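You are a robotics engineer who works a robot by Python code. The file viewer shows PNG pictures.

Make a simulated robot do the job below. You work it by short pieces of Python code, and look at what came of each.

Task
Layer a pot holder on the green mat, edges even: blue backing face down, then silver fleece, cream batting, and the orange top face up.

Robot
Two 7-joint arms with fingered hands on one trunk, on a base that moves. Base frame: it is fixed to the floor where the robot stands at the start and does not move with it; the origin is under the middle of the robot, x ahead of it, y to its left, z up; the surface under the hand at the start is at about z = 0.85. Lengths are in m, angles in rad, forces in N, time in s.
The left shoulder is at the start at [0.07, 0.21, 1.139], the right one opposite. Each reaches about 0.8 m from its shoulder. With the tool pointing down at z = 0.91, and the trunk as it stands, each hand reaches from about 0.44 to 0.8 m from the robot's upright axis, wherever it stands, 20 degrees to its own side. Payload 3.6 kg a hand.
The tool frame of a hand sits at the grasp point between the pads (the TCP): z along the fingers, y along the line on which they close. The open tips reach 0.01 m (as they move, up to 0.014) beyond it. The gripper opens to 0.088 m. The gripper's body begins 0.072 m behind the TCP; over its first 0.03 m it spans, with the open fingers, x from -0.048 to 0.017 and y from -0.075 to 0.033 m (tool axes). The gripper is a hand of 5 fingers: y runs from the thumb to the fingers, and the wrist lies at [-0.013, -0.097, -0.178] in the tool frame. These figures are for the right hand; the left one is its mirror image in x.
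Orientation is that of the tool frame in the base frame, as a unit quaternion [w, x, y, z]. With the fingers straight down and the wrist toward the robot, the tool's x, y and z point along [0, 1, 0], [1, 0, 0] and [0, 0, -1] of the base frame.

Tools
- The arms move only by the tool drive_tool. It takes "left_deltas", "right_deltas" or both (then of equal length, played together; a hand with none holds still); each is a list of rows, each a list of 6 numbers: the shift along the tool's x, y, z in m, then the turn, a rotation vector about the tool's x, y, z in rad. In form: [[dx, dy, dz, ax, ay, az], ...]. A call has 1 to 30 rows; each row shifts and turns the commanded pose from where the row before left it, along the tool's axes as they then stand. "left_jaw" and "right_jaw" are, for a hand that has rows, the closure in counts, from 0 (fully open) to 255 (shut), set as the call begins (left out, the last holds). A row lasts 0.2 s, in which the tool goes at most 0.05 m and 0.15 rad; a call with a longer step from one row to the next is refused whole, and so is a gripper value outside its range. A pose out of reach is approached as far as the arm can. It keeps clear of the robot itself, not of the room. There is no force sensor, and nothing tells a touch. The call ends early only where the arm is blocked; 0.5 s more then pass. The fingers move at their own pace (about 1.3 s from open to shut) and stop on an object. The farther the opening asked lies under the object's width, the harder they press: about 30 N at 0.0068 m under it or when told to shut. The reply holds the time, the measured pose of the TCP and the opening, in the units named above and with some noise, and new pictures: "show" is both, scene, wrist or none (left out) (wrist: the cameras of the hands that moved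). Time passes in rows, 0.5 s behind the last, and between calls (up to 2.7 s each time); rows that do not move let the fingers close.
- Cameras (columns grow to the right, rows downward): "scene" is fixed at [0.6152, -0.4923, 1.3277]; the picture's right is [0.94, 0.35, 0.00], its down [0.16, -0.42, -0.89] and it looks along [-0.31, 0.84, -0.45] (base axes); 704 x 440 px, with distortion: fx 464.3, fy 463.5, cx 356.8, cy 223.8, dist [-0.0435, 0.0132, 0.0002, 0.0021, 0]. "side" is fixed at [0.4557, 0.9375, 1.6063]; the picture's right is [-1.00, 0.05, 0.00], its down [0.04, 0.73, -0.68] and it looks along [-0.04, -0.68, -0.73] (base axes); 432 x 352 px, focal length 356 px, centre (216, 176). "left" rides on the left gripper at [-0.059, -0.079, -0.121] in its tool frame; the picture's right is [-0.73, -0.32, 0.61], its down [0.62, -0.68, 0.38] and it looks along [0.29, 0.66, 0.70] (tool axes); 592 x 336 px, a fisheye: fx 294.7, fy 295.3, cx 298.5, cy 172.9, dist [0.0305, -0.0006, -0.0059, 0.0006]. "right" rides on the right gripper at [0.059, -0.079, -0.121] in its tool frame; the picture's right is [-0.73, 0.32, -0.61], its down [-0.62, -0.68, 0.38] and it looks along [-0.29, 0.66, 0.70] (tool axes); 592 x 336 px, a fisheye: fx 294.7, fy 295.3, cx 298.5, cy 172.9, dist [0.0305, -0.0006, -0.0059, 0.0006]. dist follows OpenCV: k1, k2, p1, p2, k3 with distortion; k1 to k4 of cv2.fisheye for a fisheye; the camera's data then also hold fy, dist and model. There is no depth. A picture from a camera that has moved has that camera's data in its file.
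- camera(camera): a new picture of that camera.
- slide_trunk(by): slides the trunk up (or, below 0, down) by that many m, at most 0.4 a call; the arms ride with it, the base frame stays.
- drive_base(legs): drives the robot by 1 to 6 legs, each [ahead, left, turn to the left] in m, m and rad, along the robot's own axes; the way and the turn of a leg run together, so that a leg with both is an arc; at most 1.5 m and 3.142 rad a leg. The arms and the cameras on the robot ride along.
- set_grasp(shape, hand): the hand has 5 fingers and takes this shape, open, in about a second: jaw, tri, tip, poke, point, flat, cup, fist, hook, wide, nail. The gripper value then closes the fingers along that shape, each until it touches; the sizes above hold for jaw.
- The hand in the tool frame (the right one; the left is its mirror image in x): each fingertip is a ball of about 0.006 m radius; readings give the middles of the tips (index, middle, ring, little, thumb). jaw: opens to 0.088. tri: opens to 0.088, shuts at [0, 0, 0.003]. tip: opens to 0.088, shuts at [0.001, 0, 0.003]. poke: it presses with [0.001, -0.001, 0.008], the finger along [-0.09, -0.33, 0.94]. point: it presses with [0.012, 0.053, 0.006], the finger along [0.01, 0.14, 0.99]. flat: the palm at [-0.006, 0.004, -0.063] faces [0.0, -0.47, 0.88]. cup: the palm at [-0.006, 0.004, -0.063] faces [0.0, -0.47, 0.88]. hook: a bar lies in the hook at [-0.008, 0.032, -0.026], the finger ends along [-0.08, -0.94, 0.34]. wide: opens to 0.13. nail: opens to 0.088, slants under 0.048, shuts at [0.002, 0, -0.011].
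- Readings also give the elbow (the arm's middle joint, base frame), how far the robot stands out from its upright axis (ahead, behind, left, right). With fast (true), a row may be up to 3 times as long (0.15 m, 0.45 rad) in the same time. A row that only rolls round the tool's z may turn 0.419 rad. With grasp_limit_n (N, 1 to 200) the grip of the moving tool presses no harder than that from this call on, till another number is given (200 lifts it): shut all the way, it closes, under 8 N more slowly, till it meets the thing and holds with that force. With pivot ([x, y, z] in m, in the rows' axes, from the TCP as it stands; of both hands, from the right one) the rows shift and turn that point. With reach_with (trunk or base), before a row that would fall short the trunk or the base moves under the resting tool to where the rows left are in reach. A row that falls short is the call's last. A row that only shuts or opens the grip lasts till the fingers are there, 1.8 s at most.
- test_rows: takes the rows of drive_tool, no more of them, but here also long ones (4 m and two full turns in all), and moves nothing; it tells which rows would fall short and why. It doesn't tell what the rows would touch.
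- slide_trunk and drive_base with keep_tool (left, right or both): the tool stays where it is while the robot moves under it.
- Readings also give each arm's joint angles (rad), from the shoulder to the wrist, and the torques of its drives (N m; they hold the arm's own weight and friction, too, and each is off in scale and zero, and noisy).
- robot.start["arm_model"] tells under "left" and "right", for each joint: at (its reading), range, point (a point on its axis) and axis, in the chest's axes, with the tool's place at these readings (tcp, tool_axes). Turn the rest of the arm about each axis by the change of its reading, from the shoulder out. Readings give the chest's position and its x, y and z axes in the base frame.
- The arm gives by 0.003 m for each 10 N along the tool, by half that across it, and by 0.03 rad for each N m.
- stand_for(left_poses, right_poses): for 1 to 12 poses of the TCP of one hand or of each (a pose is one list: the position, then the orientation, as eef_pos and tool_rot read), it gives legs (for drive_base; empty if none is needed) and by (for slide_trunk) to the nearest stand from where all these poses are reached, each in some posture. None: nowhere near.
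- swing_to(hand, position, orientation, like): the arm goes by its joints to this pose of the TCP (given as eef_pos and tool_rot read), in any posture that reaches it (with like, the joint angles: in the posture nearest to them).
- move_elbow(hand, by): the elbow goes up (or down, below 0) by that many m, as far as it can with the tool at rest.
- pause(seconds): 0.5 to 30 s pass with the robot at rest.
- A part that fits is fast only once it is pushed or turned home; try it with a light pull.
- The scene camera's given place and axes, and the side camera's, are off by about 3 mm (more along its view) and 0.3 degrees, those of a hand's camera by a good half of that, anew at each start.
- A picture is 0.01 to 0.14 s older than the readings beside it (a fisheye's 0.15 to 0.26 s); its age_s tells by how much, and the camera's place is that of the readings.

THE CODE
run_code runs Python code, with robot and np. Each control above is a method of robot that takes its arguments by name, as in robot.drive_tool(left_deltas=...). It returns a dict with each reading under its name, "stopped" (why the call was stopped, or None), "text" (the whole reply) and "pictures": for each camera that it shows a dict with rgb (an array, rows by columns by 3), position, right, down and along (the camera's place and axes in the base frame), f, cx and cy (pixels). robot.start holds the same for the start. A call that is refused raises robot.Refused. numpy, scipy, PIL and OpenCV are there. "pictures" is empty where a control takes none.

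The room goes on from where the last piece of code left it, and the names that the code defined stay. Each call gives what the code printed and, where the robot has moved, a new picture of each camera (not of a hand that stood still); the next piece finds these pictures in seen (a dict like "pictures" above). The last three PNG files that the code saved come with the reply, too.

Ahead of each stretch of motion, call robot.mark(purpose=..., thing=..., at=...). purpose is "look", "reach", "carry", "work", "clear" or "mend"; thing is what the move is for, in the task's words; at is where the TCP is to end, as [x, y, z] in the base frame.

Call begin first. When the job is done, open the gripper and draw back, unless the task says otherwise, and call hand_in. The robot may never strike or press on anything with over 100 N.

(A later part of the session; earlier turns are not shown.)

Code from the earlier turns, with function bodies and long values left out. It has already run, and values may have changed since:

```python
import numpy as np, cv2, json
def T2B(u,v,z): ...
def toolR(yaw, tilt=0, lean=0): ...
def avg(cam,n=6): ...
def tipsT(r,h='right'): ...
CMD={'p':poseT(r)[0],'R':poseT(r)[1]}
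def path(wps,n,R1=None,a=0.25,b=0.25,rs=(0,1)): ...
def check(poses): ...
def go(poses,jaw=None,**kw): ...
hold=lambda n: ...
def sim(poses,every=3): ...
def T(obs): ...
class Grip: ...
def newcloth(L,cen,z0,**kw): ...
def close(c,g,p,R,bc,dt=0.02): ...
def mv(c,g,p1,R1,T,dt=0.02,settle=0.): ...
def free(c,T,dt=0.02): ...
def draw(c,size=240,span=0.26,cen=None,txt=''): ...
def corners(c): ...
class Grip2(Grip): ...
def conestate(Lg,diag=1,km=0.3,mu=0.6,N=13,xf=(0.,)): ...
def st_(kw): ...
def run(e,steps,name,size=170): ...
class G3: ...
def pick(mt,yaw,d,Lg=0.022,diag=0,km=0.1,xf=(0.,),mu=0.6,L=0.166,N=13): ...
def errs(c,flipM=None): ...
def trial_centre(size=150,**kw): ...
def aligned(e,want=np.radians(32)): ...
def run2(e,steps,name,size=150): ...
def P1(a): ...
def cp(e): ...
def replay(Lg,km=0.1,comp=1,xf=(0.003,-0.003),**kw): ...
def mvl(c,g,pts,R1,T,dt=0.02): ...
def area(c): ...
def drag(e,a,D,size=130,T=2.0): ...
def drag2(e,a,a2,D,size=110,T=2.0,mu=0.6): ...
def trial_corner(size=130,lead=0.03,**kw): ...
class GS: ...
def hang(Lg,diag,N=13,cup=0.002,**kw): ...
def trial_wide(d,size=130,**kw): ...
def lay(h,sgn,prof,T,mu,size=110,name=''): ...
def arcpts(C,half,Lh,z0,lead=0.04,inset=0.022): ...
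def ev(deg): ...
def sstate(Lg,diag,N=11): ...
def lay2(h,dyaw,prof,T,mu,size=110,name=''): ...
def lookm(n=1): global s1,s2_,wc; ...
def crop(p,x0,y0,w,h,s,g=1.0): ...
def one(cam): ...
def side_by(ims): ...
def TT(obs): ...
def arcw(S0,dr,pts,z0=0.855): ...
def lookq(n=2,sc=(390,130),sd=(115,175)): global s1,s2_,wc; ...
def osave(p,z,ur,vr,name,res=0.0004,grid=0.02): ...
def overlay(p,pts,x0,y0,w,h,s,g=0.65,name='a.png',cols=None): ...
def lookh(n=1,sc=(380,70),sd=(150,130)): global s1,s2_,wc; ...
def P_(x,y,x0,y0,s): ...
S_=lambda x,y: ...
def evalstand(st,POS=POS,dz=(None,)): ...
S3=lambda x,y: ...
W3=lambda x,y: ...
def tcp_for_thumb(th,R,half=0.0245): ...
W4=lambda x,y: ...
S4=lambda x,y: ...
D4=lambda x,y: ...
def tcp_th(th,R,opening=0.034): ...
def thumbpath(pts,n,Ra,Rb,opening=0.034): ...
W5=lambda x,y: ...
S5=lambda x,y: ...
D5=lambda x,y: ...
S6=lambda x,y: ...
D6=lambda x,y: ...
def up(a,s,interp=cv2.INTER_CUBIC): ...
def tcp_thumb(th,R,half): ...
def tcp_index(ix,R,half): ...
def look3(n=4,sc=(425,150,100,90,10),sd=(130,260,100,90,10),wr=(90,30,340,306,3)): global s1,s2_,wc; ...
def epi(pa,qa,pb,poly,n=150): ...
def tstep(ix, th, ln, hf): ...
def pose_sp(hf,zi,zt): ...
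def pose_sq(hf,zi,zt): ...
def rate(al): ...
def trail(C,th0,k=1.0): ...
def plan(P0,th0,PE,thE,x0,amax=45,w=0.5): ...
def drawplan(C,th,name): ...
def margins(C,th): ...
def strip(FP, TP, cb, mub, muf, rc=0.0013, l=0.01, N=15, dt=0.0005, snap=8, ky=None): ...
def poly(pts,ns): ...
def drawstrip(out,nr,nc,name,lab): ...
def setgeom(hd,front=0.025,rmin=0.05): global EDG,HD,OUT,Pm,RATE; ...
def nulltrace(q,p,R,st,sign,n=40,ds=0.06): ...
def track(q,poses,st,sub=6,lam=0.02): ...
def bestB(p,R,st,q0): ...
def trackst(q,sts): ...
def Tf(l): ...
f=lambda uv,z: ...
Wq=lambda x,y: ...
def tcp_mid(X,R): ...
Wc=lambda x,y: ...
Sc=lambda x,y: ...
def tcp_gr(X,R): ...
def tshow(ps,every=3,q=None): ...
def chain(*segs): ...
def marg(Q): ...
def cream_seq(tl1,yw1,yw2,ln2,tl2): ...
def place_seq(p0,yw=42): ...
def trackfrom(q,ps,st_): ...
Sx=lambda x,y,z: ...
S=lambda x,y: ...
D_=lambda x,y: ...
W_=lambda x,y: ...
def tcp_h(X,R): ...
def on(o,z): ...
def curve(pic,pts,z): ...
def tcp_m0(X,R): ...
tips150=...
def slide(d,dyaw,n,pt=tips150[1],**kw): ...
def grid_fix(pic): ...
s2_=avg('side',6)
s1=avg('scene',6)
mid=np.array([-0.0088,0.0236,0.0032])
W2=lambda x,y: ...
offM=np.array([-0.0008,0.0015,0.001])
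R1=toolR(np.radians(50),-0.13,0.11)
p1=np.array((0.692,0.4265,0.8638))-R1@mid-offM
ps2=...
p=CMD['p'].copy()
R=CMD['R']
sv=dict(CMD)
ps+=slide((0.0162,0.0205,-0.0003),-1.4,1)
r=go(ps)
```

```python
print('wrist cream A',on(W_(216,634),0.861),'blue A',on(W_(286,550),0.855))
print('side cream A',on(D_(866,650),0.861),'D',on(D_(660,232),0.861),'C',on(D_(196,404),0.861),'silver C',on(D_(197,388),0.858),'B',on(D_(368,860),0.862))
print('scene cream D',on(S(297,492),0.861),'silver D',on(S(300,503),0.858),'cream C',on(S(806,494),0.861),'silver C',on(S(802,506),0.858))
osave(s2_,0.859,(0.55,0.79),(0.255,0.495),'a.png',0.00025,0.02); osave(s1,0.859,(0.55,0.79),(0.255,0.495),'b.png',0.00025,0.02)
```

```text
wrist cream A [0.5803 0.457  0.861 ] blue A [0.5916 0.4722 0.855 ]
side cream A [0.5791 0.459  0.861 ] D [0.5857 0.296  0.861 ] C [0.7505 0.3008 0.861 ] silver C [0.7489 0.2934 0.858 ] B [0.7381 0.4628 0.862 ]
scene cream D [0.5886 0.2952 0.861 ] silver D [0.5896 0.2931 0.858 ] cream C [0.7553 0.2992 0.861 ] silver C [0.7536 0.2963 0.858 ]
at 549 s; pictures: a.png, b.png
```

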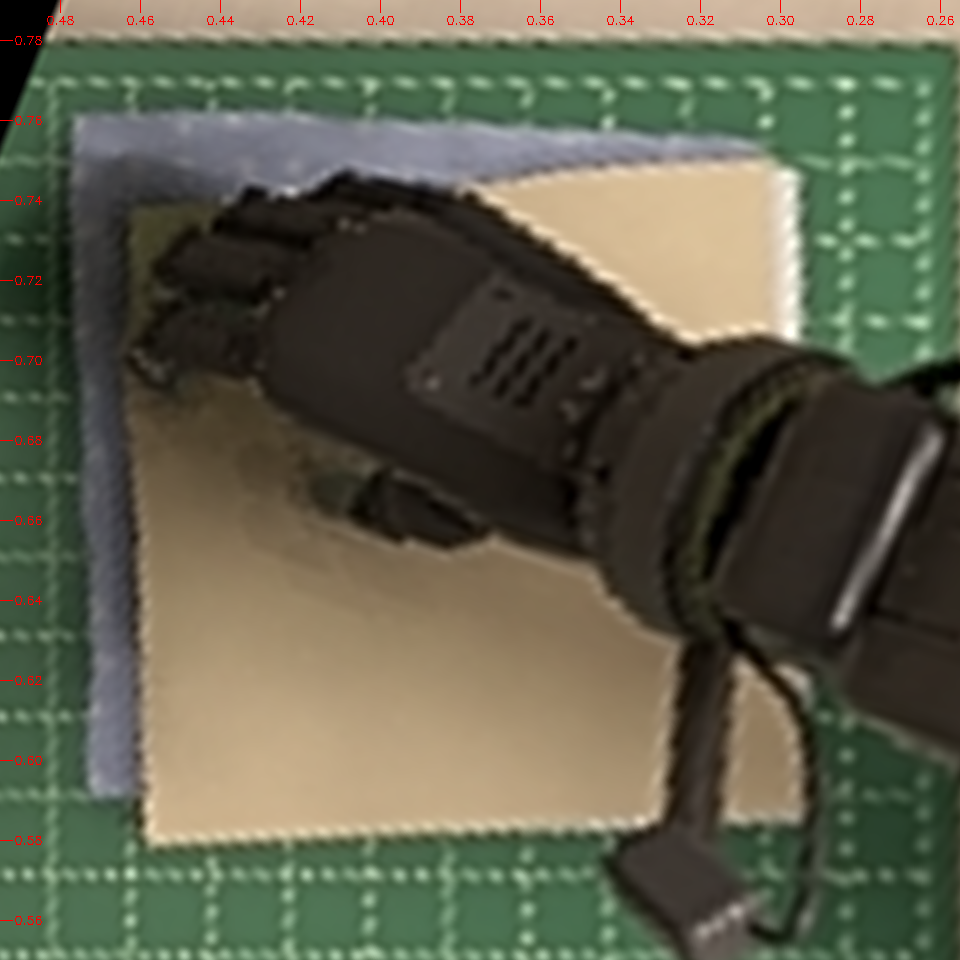

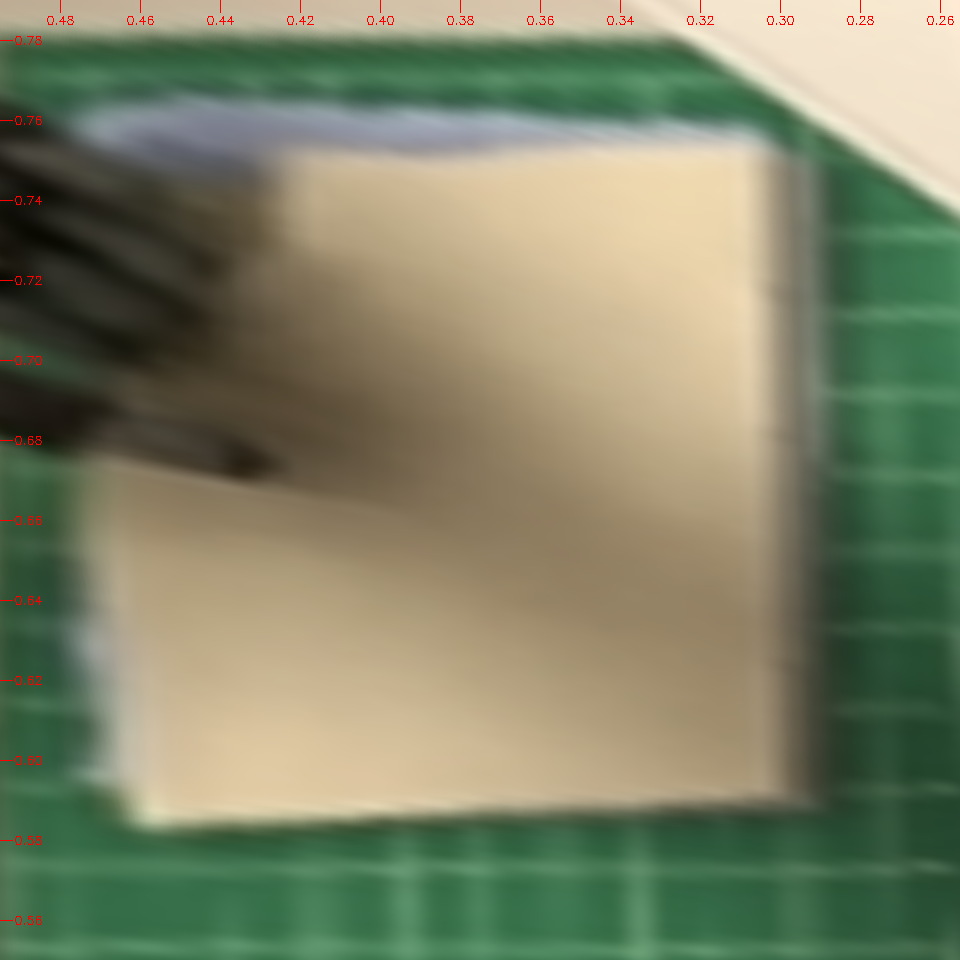

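```python
ps=slide((0.0118,0.0125,-0.0003),-1.8,1)
robot.mark(purpose='mend',thing='cream batting and silver fleece',at=T2B(*ps[-1][0]).round(3).tolist())
r=go(ps); print(tipsT(r).round(4))
look3(4,sc=(400,150,140,100,7),sd=(110,210,150,142,7),wr=(0,0,400,336,3))
```

```text
t 550.1 stopped None pT [0.6965 0.4472 0.8723] err [-0.0025  0.0001  0.0036] rot err [-0.006 -0.001 -0.   ] open 0.0358
   q [ 1.48   0.723 -1.946  0.93   1.73  -0.654  0.319] tq [15.39, -0.2, 3.74, -1.54, -0.18, 0.33, 0.11] elbow [0.511 0.148 1.166] chest z 1.1957 {'gift': 0.144, 'st2': 0.037}
    ["right joints allow a turn about the tool's z of: [1.222, -0.524]"]
[[0.7085 0.4682 0.8673]
 [0.7174 0.4573 0.8661]
 [0.7299 0.4488 0.8672]
 [0.742  0.4419 0.8748]
 [0.6788 0.4292 0.8715]]
at 550 s; pictures: scene, right, side, a.png, b.png, c.png
```

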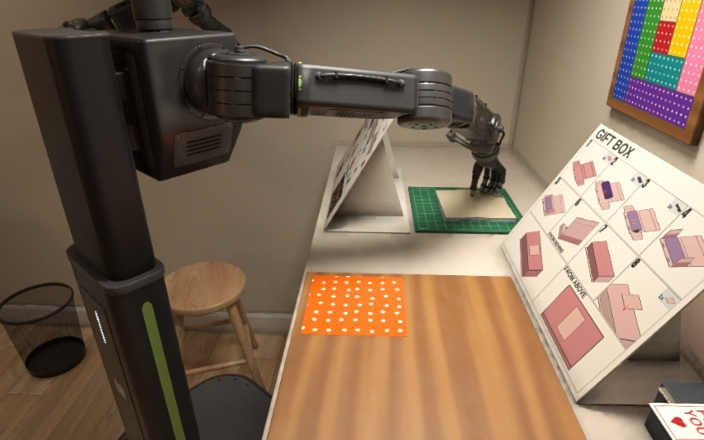

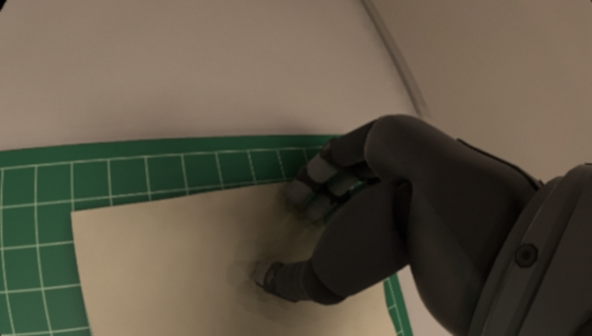

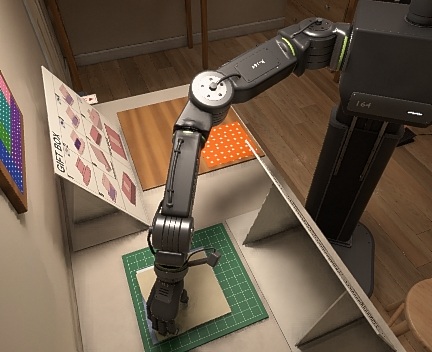

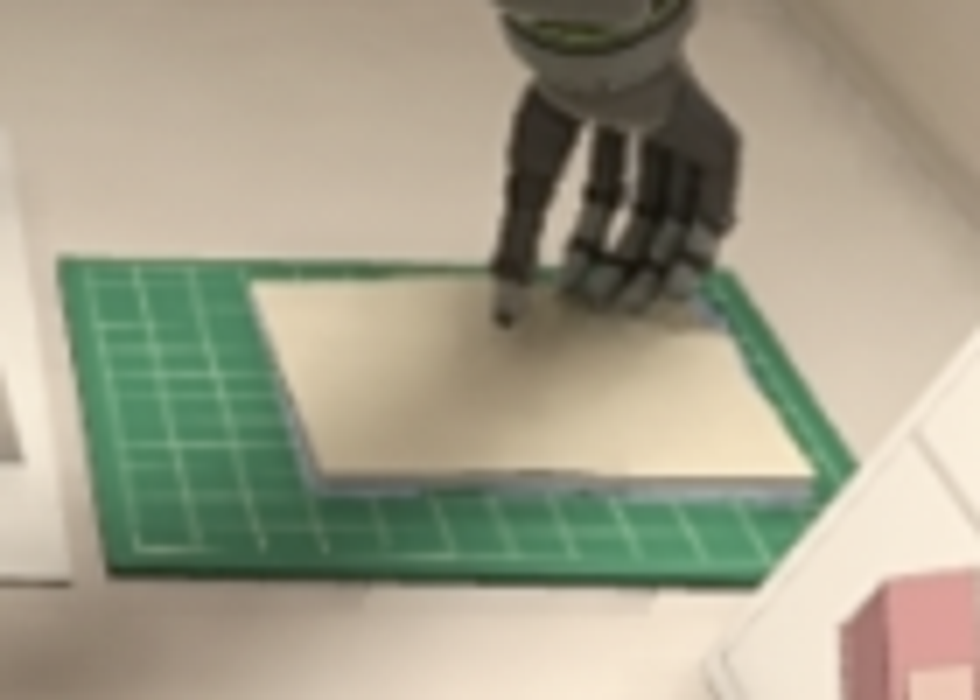

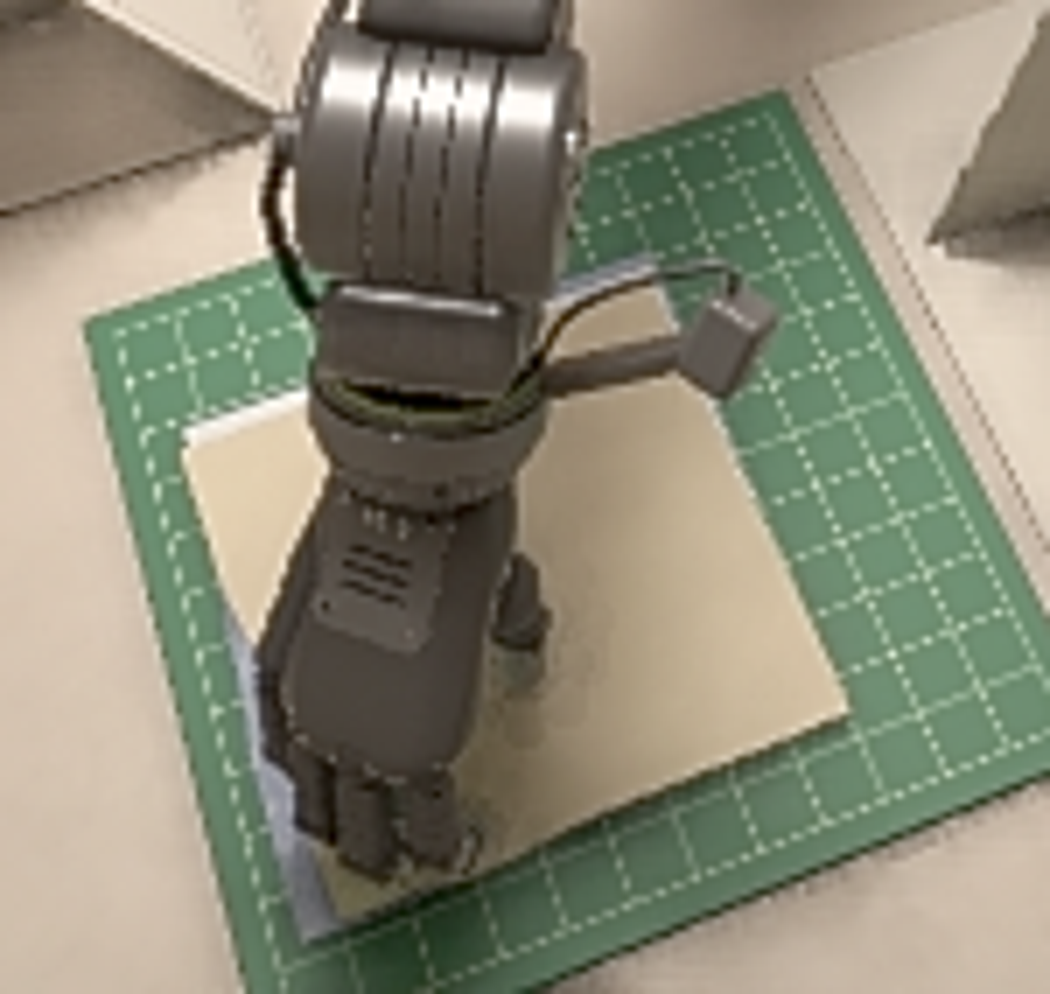

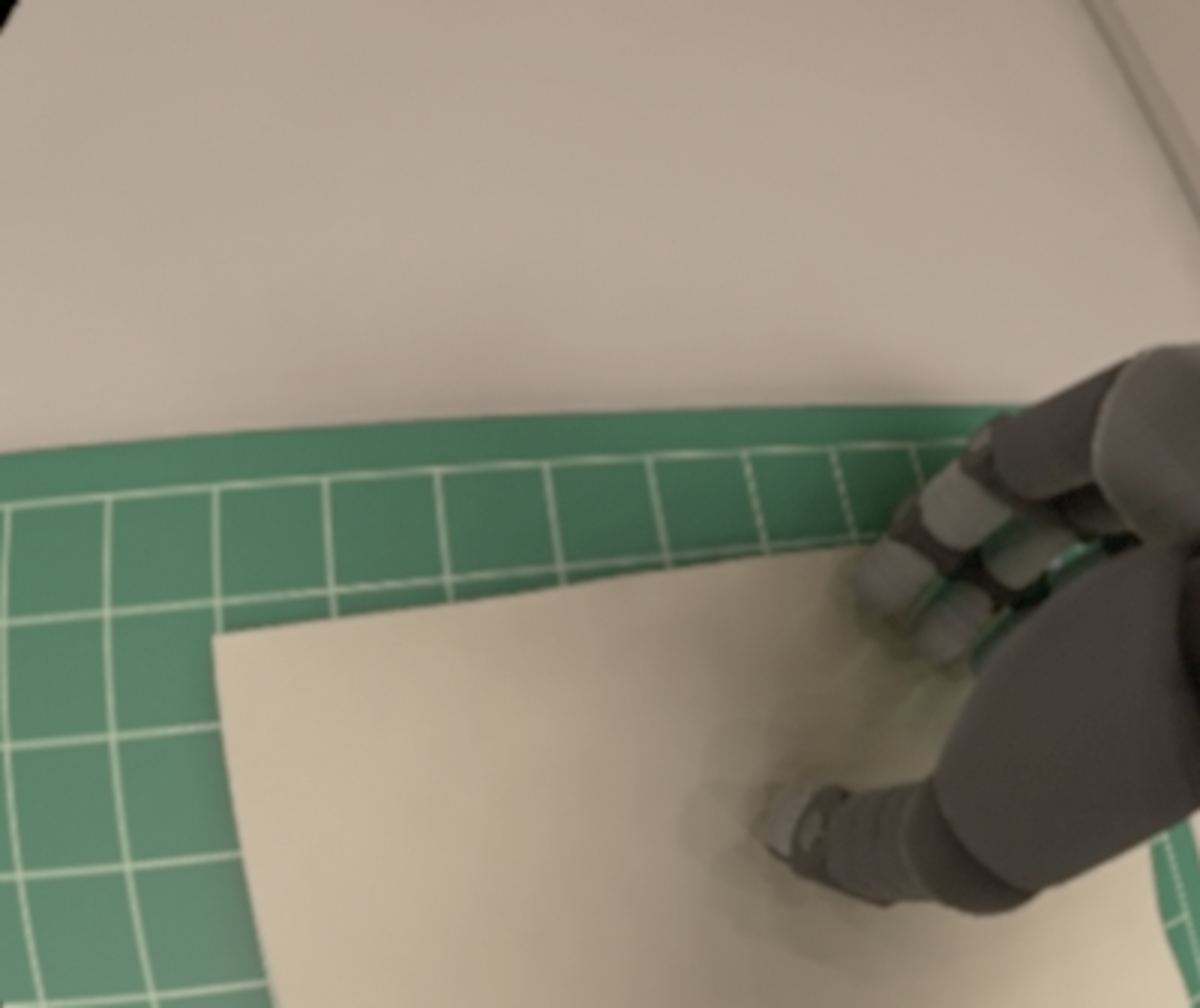

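```python
import inspect
from PIL import Image
ps_=robot.camera(camera='scene')['pictures']['scene']
pd_=robot.camera(camera='side')['pictures']['side']
Image.fromarray(ps_['rgb']).resize((1408,880),Image.LANCZOS).save('a_scene.png')
Image.fromarray(pd_['rgb']).resize((1296,1056),Image.LANCZOS).save('a_side.png')
```

```text
at 550 s; pictures: a_scene.png, a_side.png
```

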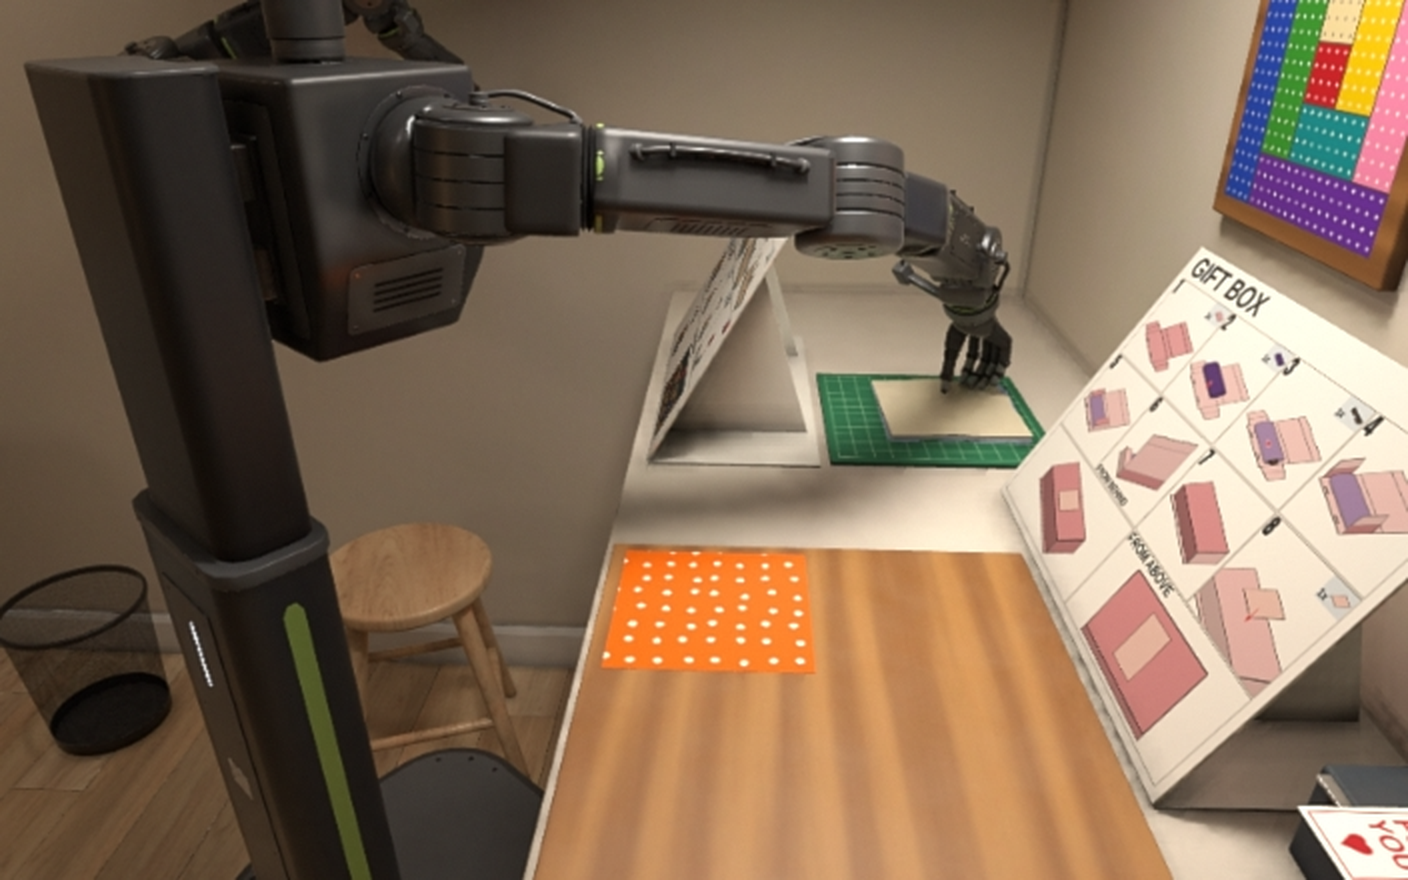

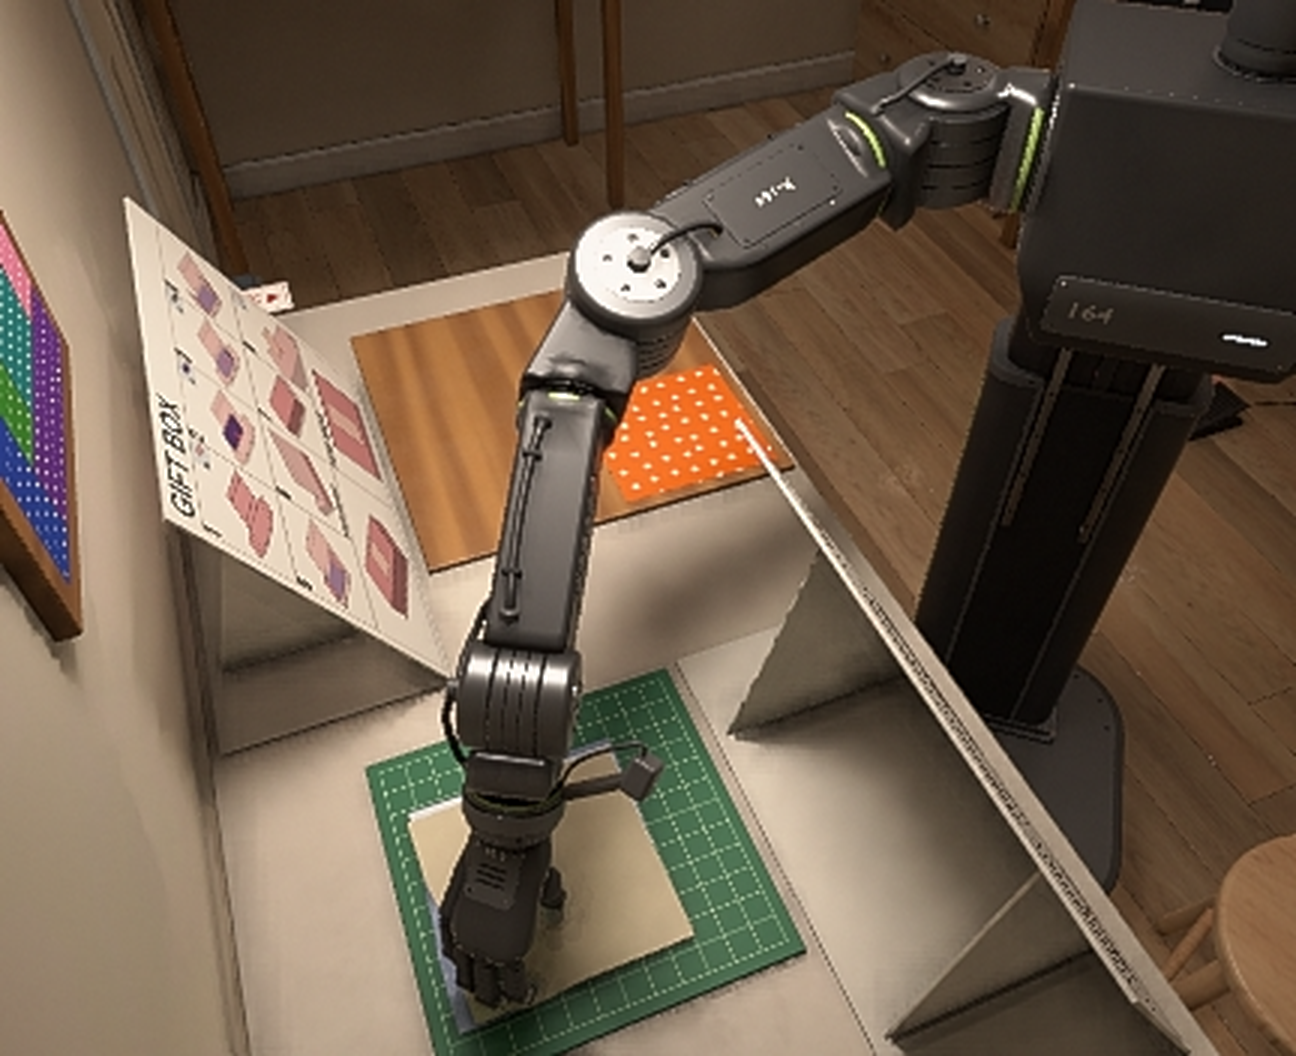

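```python
p0=CMD['p'].copy()
R45=toolR(np.radians(45),0.015,0.0)
psA=chain(([p0+[0,0,0.016]],4,None,dict(a=0.4,b=0.0)),
          ([(0.675,0.40,0.915),(0.63,0.28,0.92),(0.54,0.12,0.915),(0.470,0.042,0.90)],22,R45,dict(a=0.2,b=0.3)))
Q=tshow(psA,2)
print(check(psA))
```

```text
[0.699 0.447 0.875] [ 1.49  0.73 -1.95  0.94  1.73 -0.66  0.33] m0.62 g0.146 s0.039
[0.699 0.447 0.885] [ 1.52  0.74 -1.95  0.96  1.72 -0.68  0.34] m0.61 g0.149 s0.043
[0.694 0.438 0.893] [ 1.56  0.79 -1.98  1.06  1.67 -0.68  0.4 ] m0.59 g0.150 s0.055
[0.679 0.408 0.913] [ 1.66  0.93 -2.04  1.3   1.54 -0.69  0.56] m0.53 g0.152 s0.078
[0.658 0.354 0.918] [ 1.74  1.13 -2.09  1.58  1.35 -0.7   0.69] m0.48 g0.123 s0.075
[0.638 0.3   0.92 ] [ 1.79  1.34 -2.11  1.79  1.21 -0.73  0.74] m0.46 g0.095 s0.067
[0.614 0.246 0.92 ] [ 1.81  1.55 -2.11  1.98  1.11 -0.78  0.72] m0.45 g0.083 s0.050
[0.587 0.195 0.919] [ 1.81  1.78 -2.1   2.14  1.04 -0.81  0.66] m0.37 g0.098 s0.059
[0.557 0.145 0.916] [ 1.77  2.01 -2.07  2.28  1.01 -0.81  0.55] m0.24 g0.124 s0.094
[0.524 0.099 0.913] [ 1.69  2.23 -2.04  2.38  1.01 -0.76  0.42] m0.13 g0.152 s0.138
[0.495 0.066 0.906] [ 1.61  2.4  -2.05  2.45  1.01 -0.67  0.3 ] m0.07 g0.176 s0.172
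[0.476 0.048 0.902] [ 1.56  2.49 -2.08  2.47  1.02 -0.6   0.23] m0.04 g0.192 s0.190
[0.47  0.042 0.9  ] [ 1.54  2.52 -2.09  2.48  1.02 -0.57  0.2 ] m0.03 g0.197 s0.195
[0.47  0.042 0.9  ] [ 1.54  2.52 -2.09  2.48  1.02 -0.57  0.2 ] m0.03 g0.197 s0.195
max step 0.0291 0.011
every row is in reach
right fingertips at the last pose, as now bent (base frame): [[0.438, 0.215, 0.897], [0.45, 0.208, 0.897], [0.463, 0.204, 0.9], [0.476, 0.2, 0.91], [0.421, 0.169, 0.896]]
{'stopped': None, 'text': 'every row is in reach\nright fingertips at the last pose, as now bent (base frame): [[0.438, 0.215, 0.897], [0.45, 0.208, 0.897], [0.463, 0.204, 0.9], [0.476, 0.2, 0.91], [0.421, 0.169, 0.896]]', 'every row is in reach': '', 'right fingertips at the last pose, as now bent (base frame)': [[0.438, 0.215, 0.897], [0.45, 0.208, 0.897], [0.463, 0.204, 0.9], [0.476, 0.2, 0.91], [0.421, 0.169, 0.896]], 'pictures': {}}
at 550 s; pictures: scene, side
```

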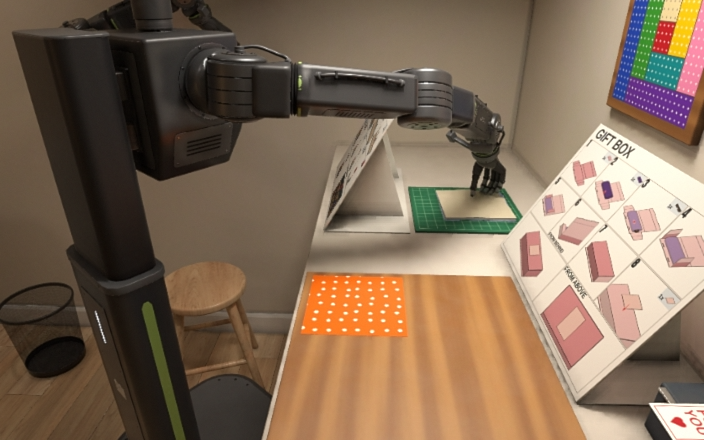

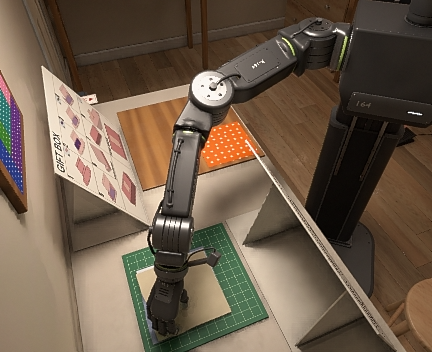

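```python
psA=chain(([p0+[0,0,0.016]],4,None,dict(a=0.4,b=0.0)),
          ([(0.675,0.40,0.915),(0.632,0.28,0.92),(0.595,0.205,0.92)],15,R45,dict(a=0.2,b=0.3)))
robot.mark(purpose='reach',thing='orange top',at=T2B(0.454,0.026,0.869).round(3).tolist())
r=go(psA)
look3(5,sc=(400,150,140,100,7),sd=(110,210,150,142,7),wr=(0,0,592,336,2))
```

```text
t 554.5 stopped None pT [0.5953 0.2068 0.9205] err [0.0003 0.0018 0.0005] rot err [-0.001  0.004 -0.003] open 0.0363
   q [ 1.766  1.737 -2.089  2.138  0.908 -0.778  0.771] tq [4.45, -1.69, 7.21, 0.34, -0.13, 0.22, 0.06] elbow [ 0.435 -0.14   1.177] chest z 1.1963 {'gift': 0.09, 'st2': 0.054}
    ["right joints allow a turn about the tool's z of: [0.873, -2.094]"]
at 555 s; pictures: scene, right, side, a.png, b.png, c.png
```

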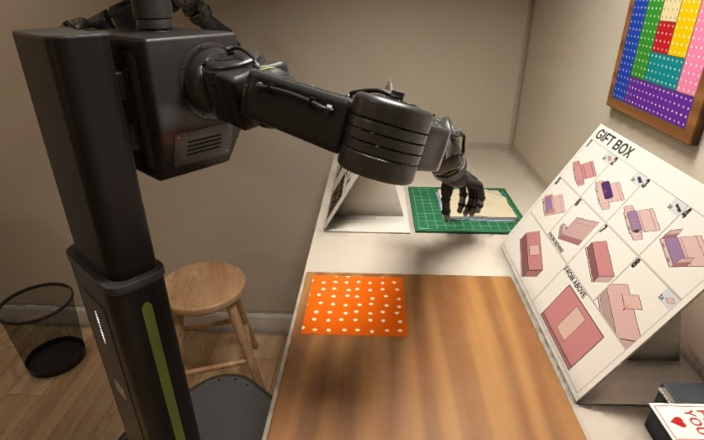

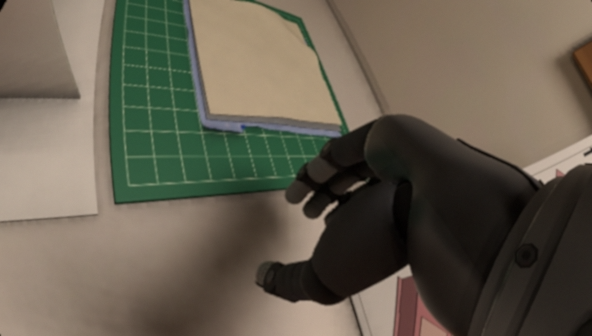

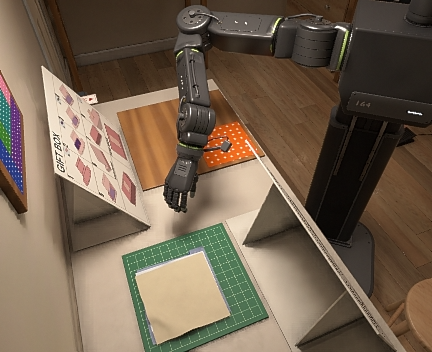

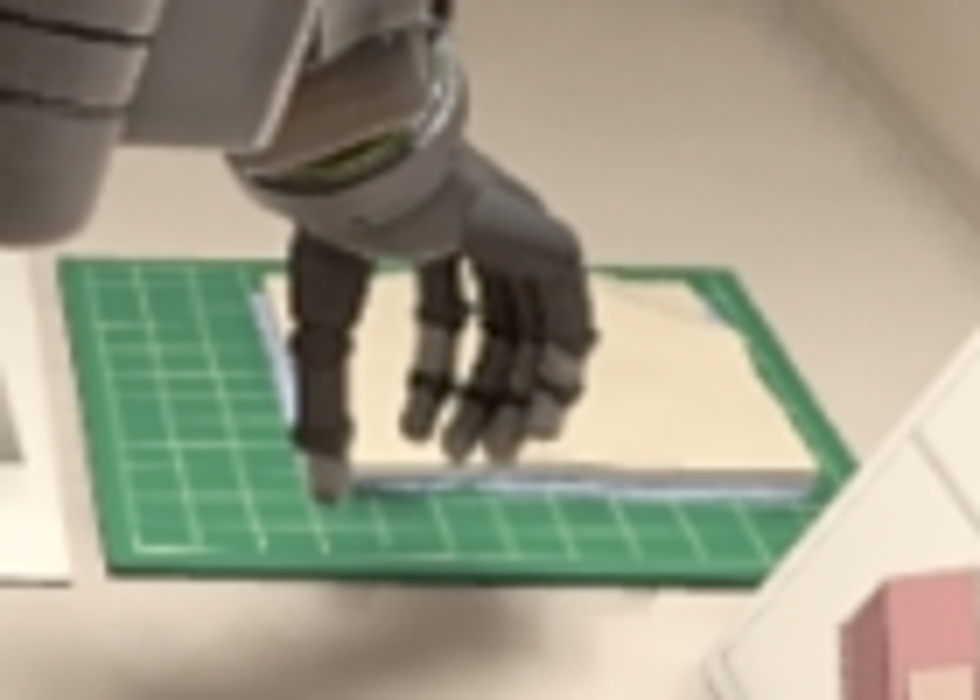

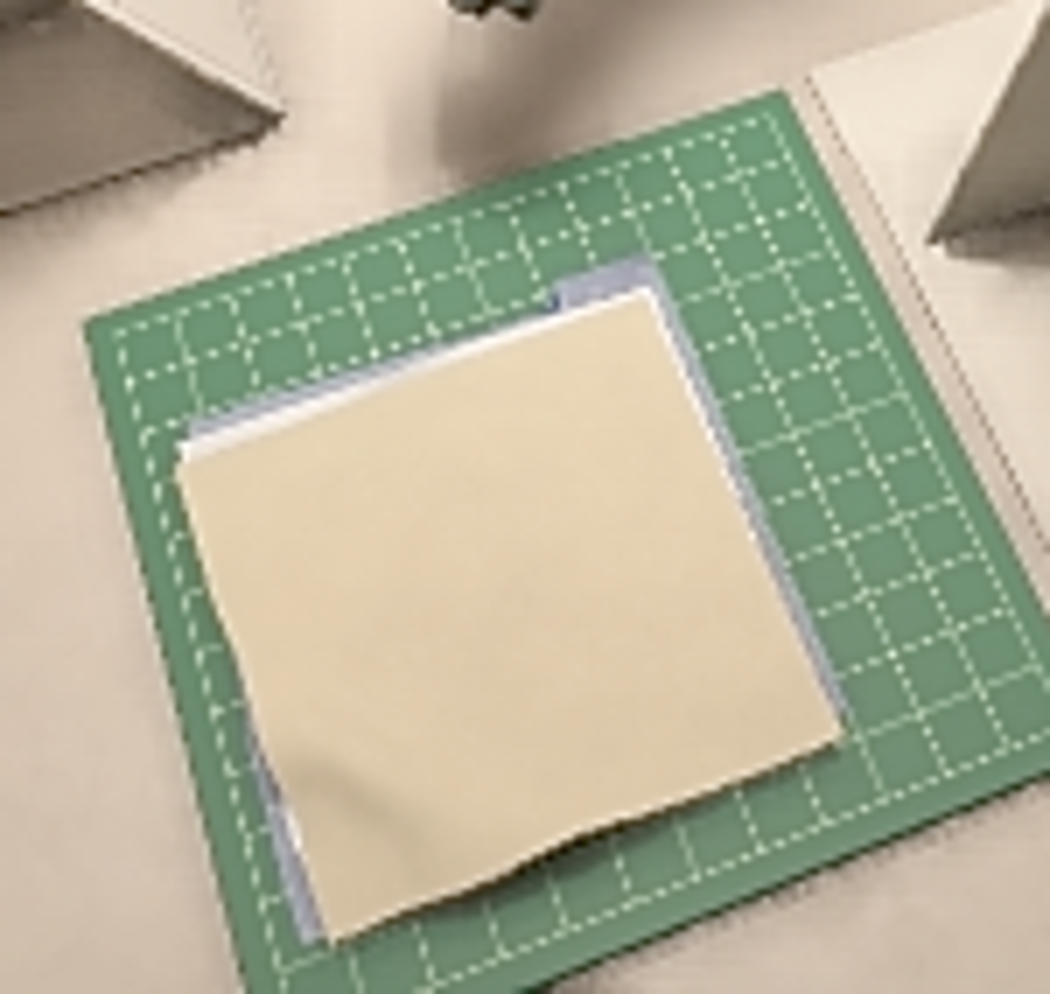

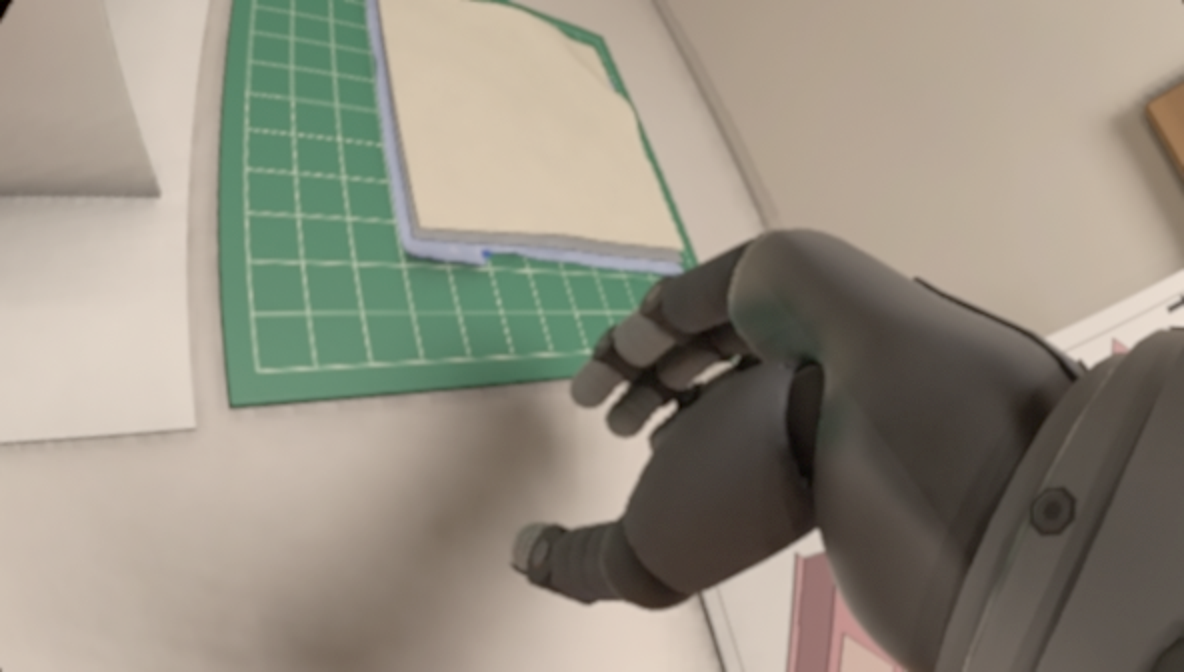

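```python
s2_=avg('side',10); wc=avg('right',5)
osave(s2_,0.859,(0.56,0.79),(0.27,0.51),'a.png',res=0.00025,grid=0.02)
osave(wc,0.858,(0.56,0.79),(0.27,0.51),'b.png',res=0.00025,grid=0.02)
for n_,px,z in [('cream A',(843,740),0.861),('cream D',(645,298),0.861),('cream C',(178,462),0.861),('cream B',(330,942),0.861),('silver D',(649,286),0.858),('silver C',(180,443),0.858),('blue D',(648,252),0.856),('blue C',(188,424),0.856),('blue A',(852,722),0.855),('blue B',(305,948),0.855)]:
    print(n_,on(D_(*px),z))
```

```text
cream A [0.5966 0.4817 0.861 ]
cream D [0.5995 0.3186 0.861 ]
cream C [0.7607 0.319  0.861 ]
cream B [0.7544 0.4802 0.861 ]
silver D [0.5961 0.313  0.858 ]
silver C [0.7587 0.3109 0.858 ]
blue D [0.5914 0.299  0.856 ]
blue C [0.7548 0.304  0.856 ]
blue A [0.5908 0.4756 0.855 ]
blue B [0.7616 0.477  0.855 ]
at 555 s; pictures: a.png, b.png
```

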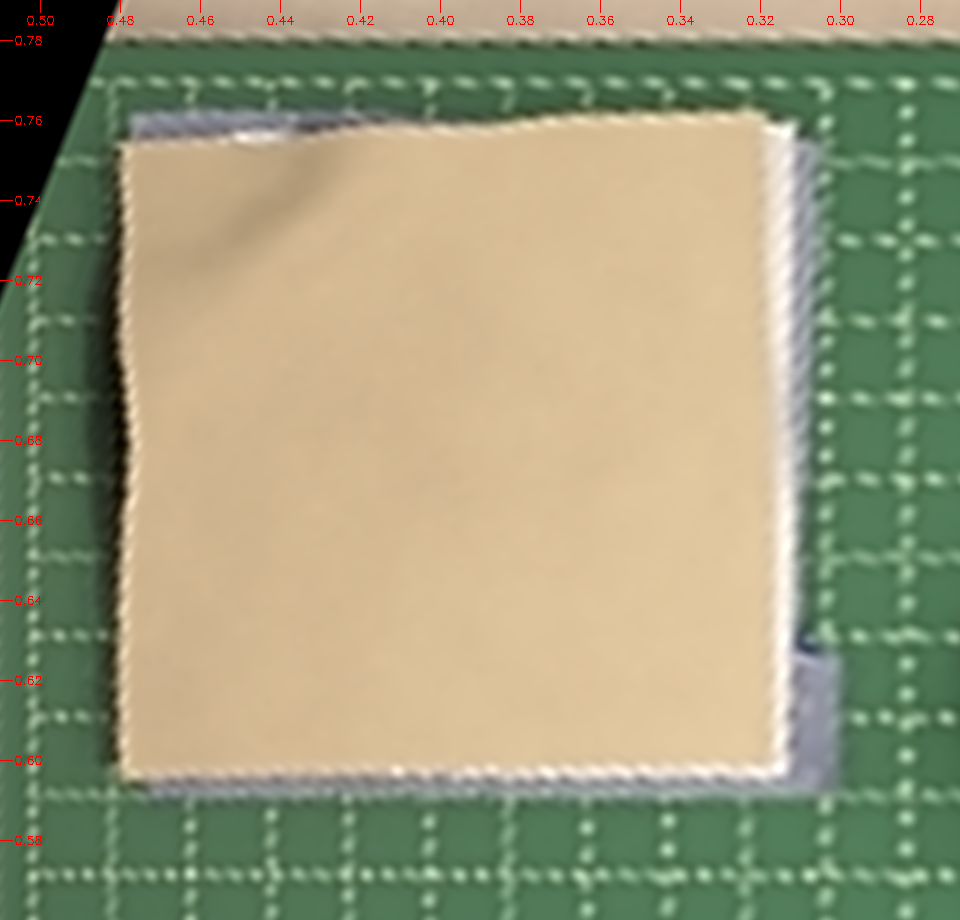

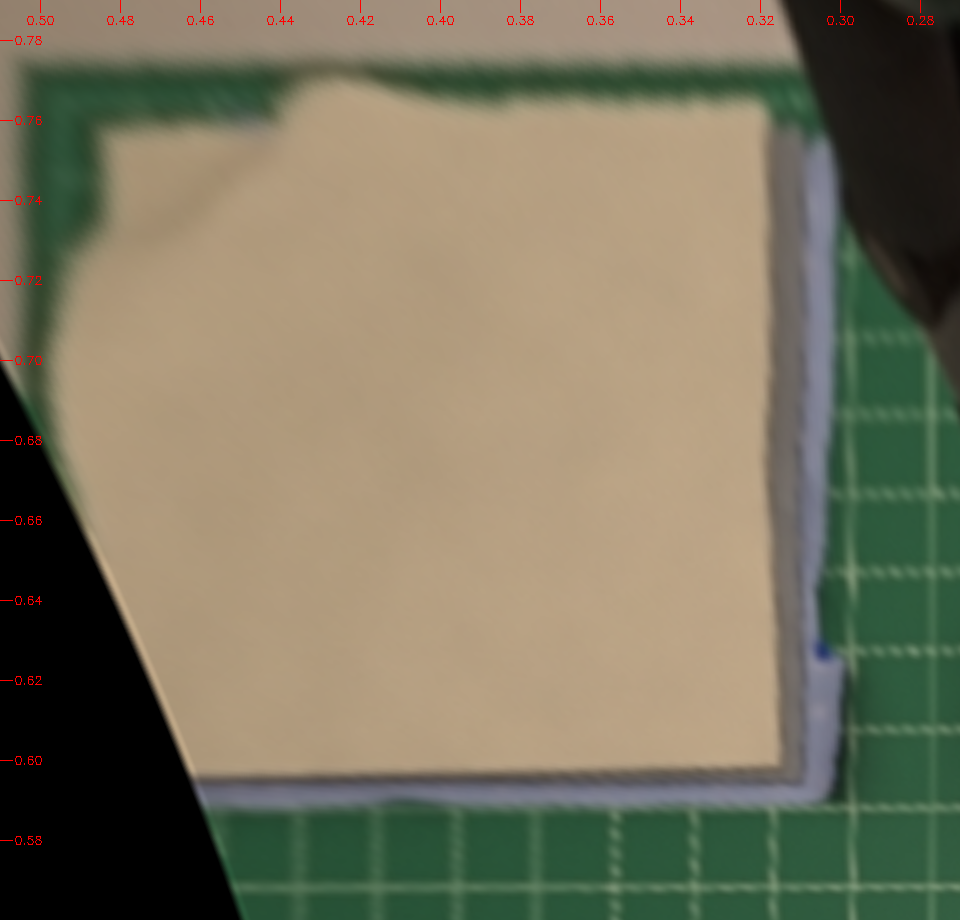

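```python
Rp=toolR(np.radians(47),-0.13,0.11)
print((Rp@tips150.T).T.round(4))
tipP=np.array([0.658,0.360,0.8665])
pc=tipP-Rp@tips150[1]-offM
print(pc)
psB=path([(0.618,0.275,0.912),pc+[0,-0.004,0.016],pc+[0,0,0.0015]],11,Rp,a=0.25,b=0.45,rs=(0,0.8))
Q=tshow(psB,2)
```

```text
[[ 0.013   0.0209 -0.0066]
 [ 0.0226  0.0112 -0.0068]
 [ 0.0331  0.0028 -0.0062]
 [ 0.045  -0.0062  0.0027]
 [-0.0175 -0.0178  0.0001]]
[0.6362 0.3473 0.8723]
[0.601 0.221 0.919] [ 1.77  1.67 -2.09  2.09  0.95 -0.78  0.78] m0.42 g0.086 s0.049
[0.614 0.262 0.914] [ 1.76  1.49 -2.1   1.95  1.07 -0.75  0.79] m0.47 g0.084 s0.053
[0.627 0.306 0.906] [ 1.73  1.3  -2.1   1.77  1.23 -0.71  0.75] m0.47 g0.099 s0.065
[0.636 0.339 0.893] [ 1.69  1.16 -2.1   1.62  1.34 -0.66  0.71] m0.47 g0.113 s0.071
[0.636 0.347 0.876] [ 1.65  1.12 -2.1   1.58  1.33 -0.62  0.73] m0.46 g0.112 s0.067
[0.636 0.347 0.874] [ 1.64  1.12 -2.1   1.58  1.32 -0.62  0.73] m0.46 g0.112 s0.066
at 555 s; pictures: none, as the robot has not moved
```

```python
robot.mark(purpose='mend',thing='cream batting and silver fleece, edges even with the backing',at=T2B(*(pc+[-0.006,-0.012,-0.002])).round(3).tolist())
r=go(psB)
print(tipsT(r).round(4))
tq0=np.array(r['right_joint torques'])
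look3(3,sc=(400,150,140,100,7),sd=(110,210,150,142,7),wr=(0,0,400,336,3))
```

```text
t 557.2 stopped None pT [0.6366 0.3487 0.8758] err [0.0005 0.0014 0.002 ] rot err [-0.007  0.003 -0.005] open 0.0363
   q [ 1.649  1.124 -2.108  1.592  1.304 -0.613  0.75 ] tq [12.74, -1.24, 6.77, -0.83, -0.07, 0.3, 0.06] elbow [0.516 0.026 1.192] chest z 1.1963 {'gift': 0.114, 'st2': 0.064}
    ["right joints allow a turn about the tool's z of: [1.745, -0.175]"]
[[0.6484 0.3698 0.8708]
 [0.6587 0.3599 0.8692]
 [0.6711 0.3507 0.8706]
 [0.6821 0.3438 0.8782]
 [0.619  0.3306 0.8749]]
at 557 s; pictures: scene, right, side, a.png, b.png, c.png
```

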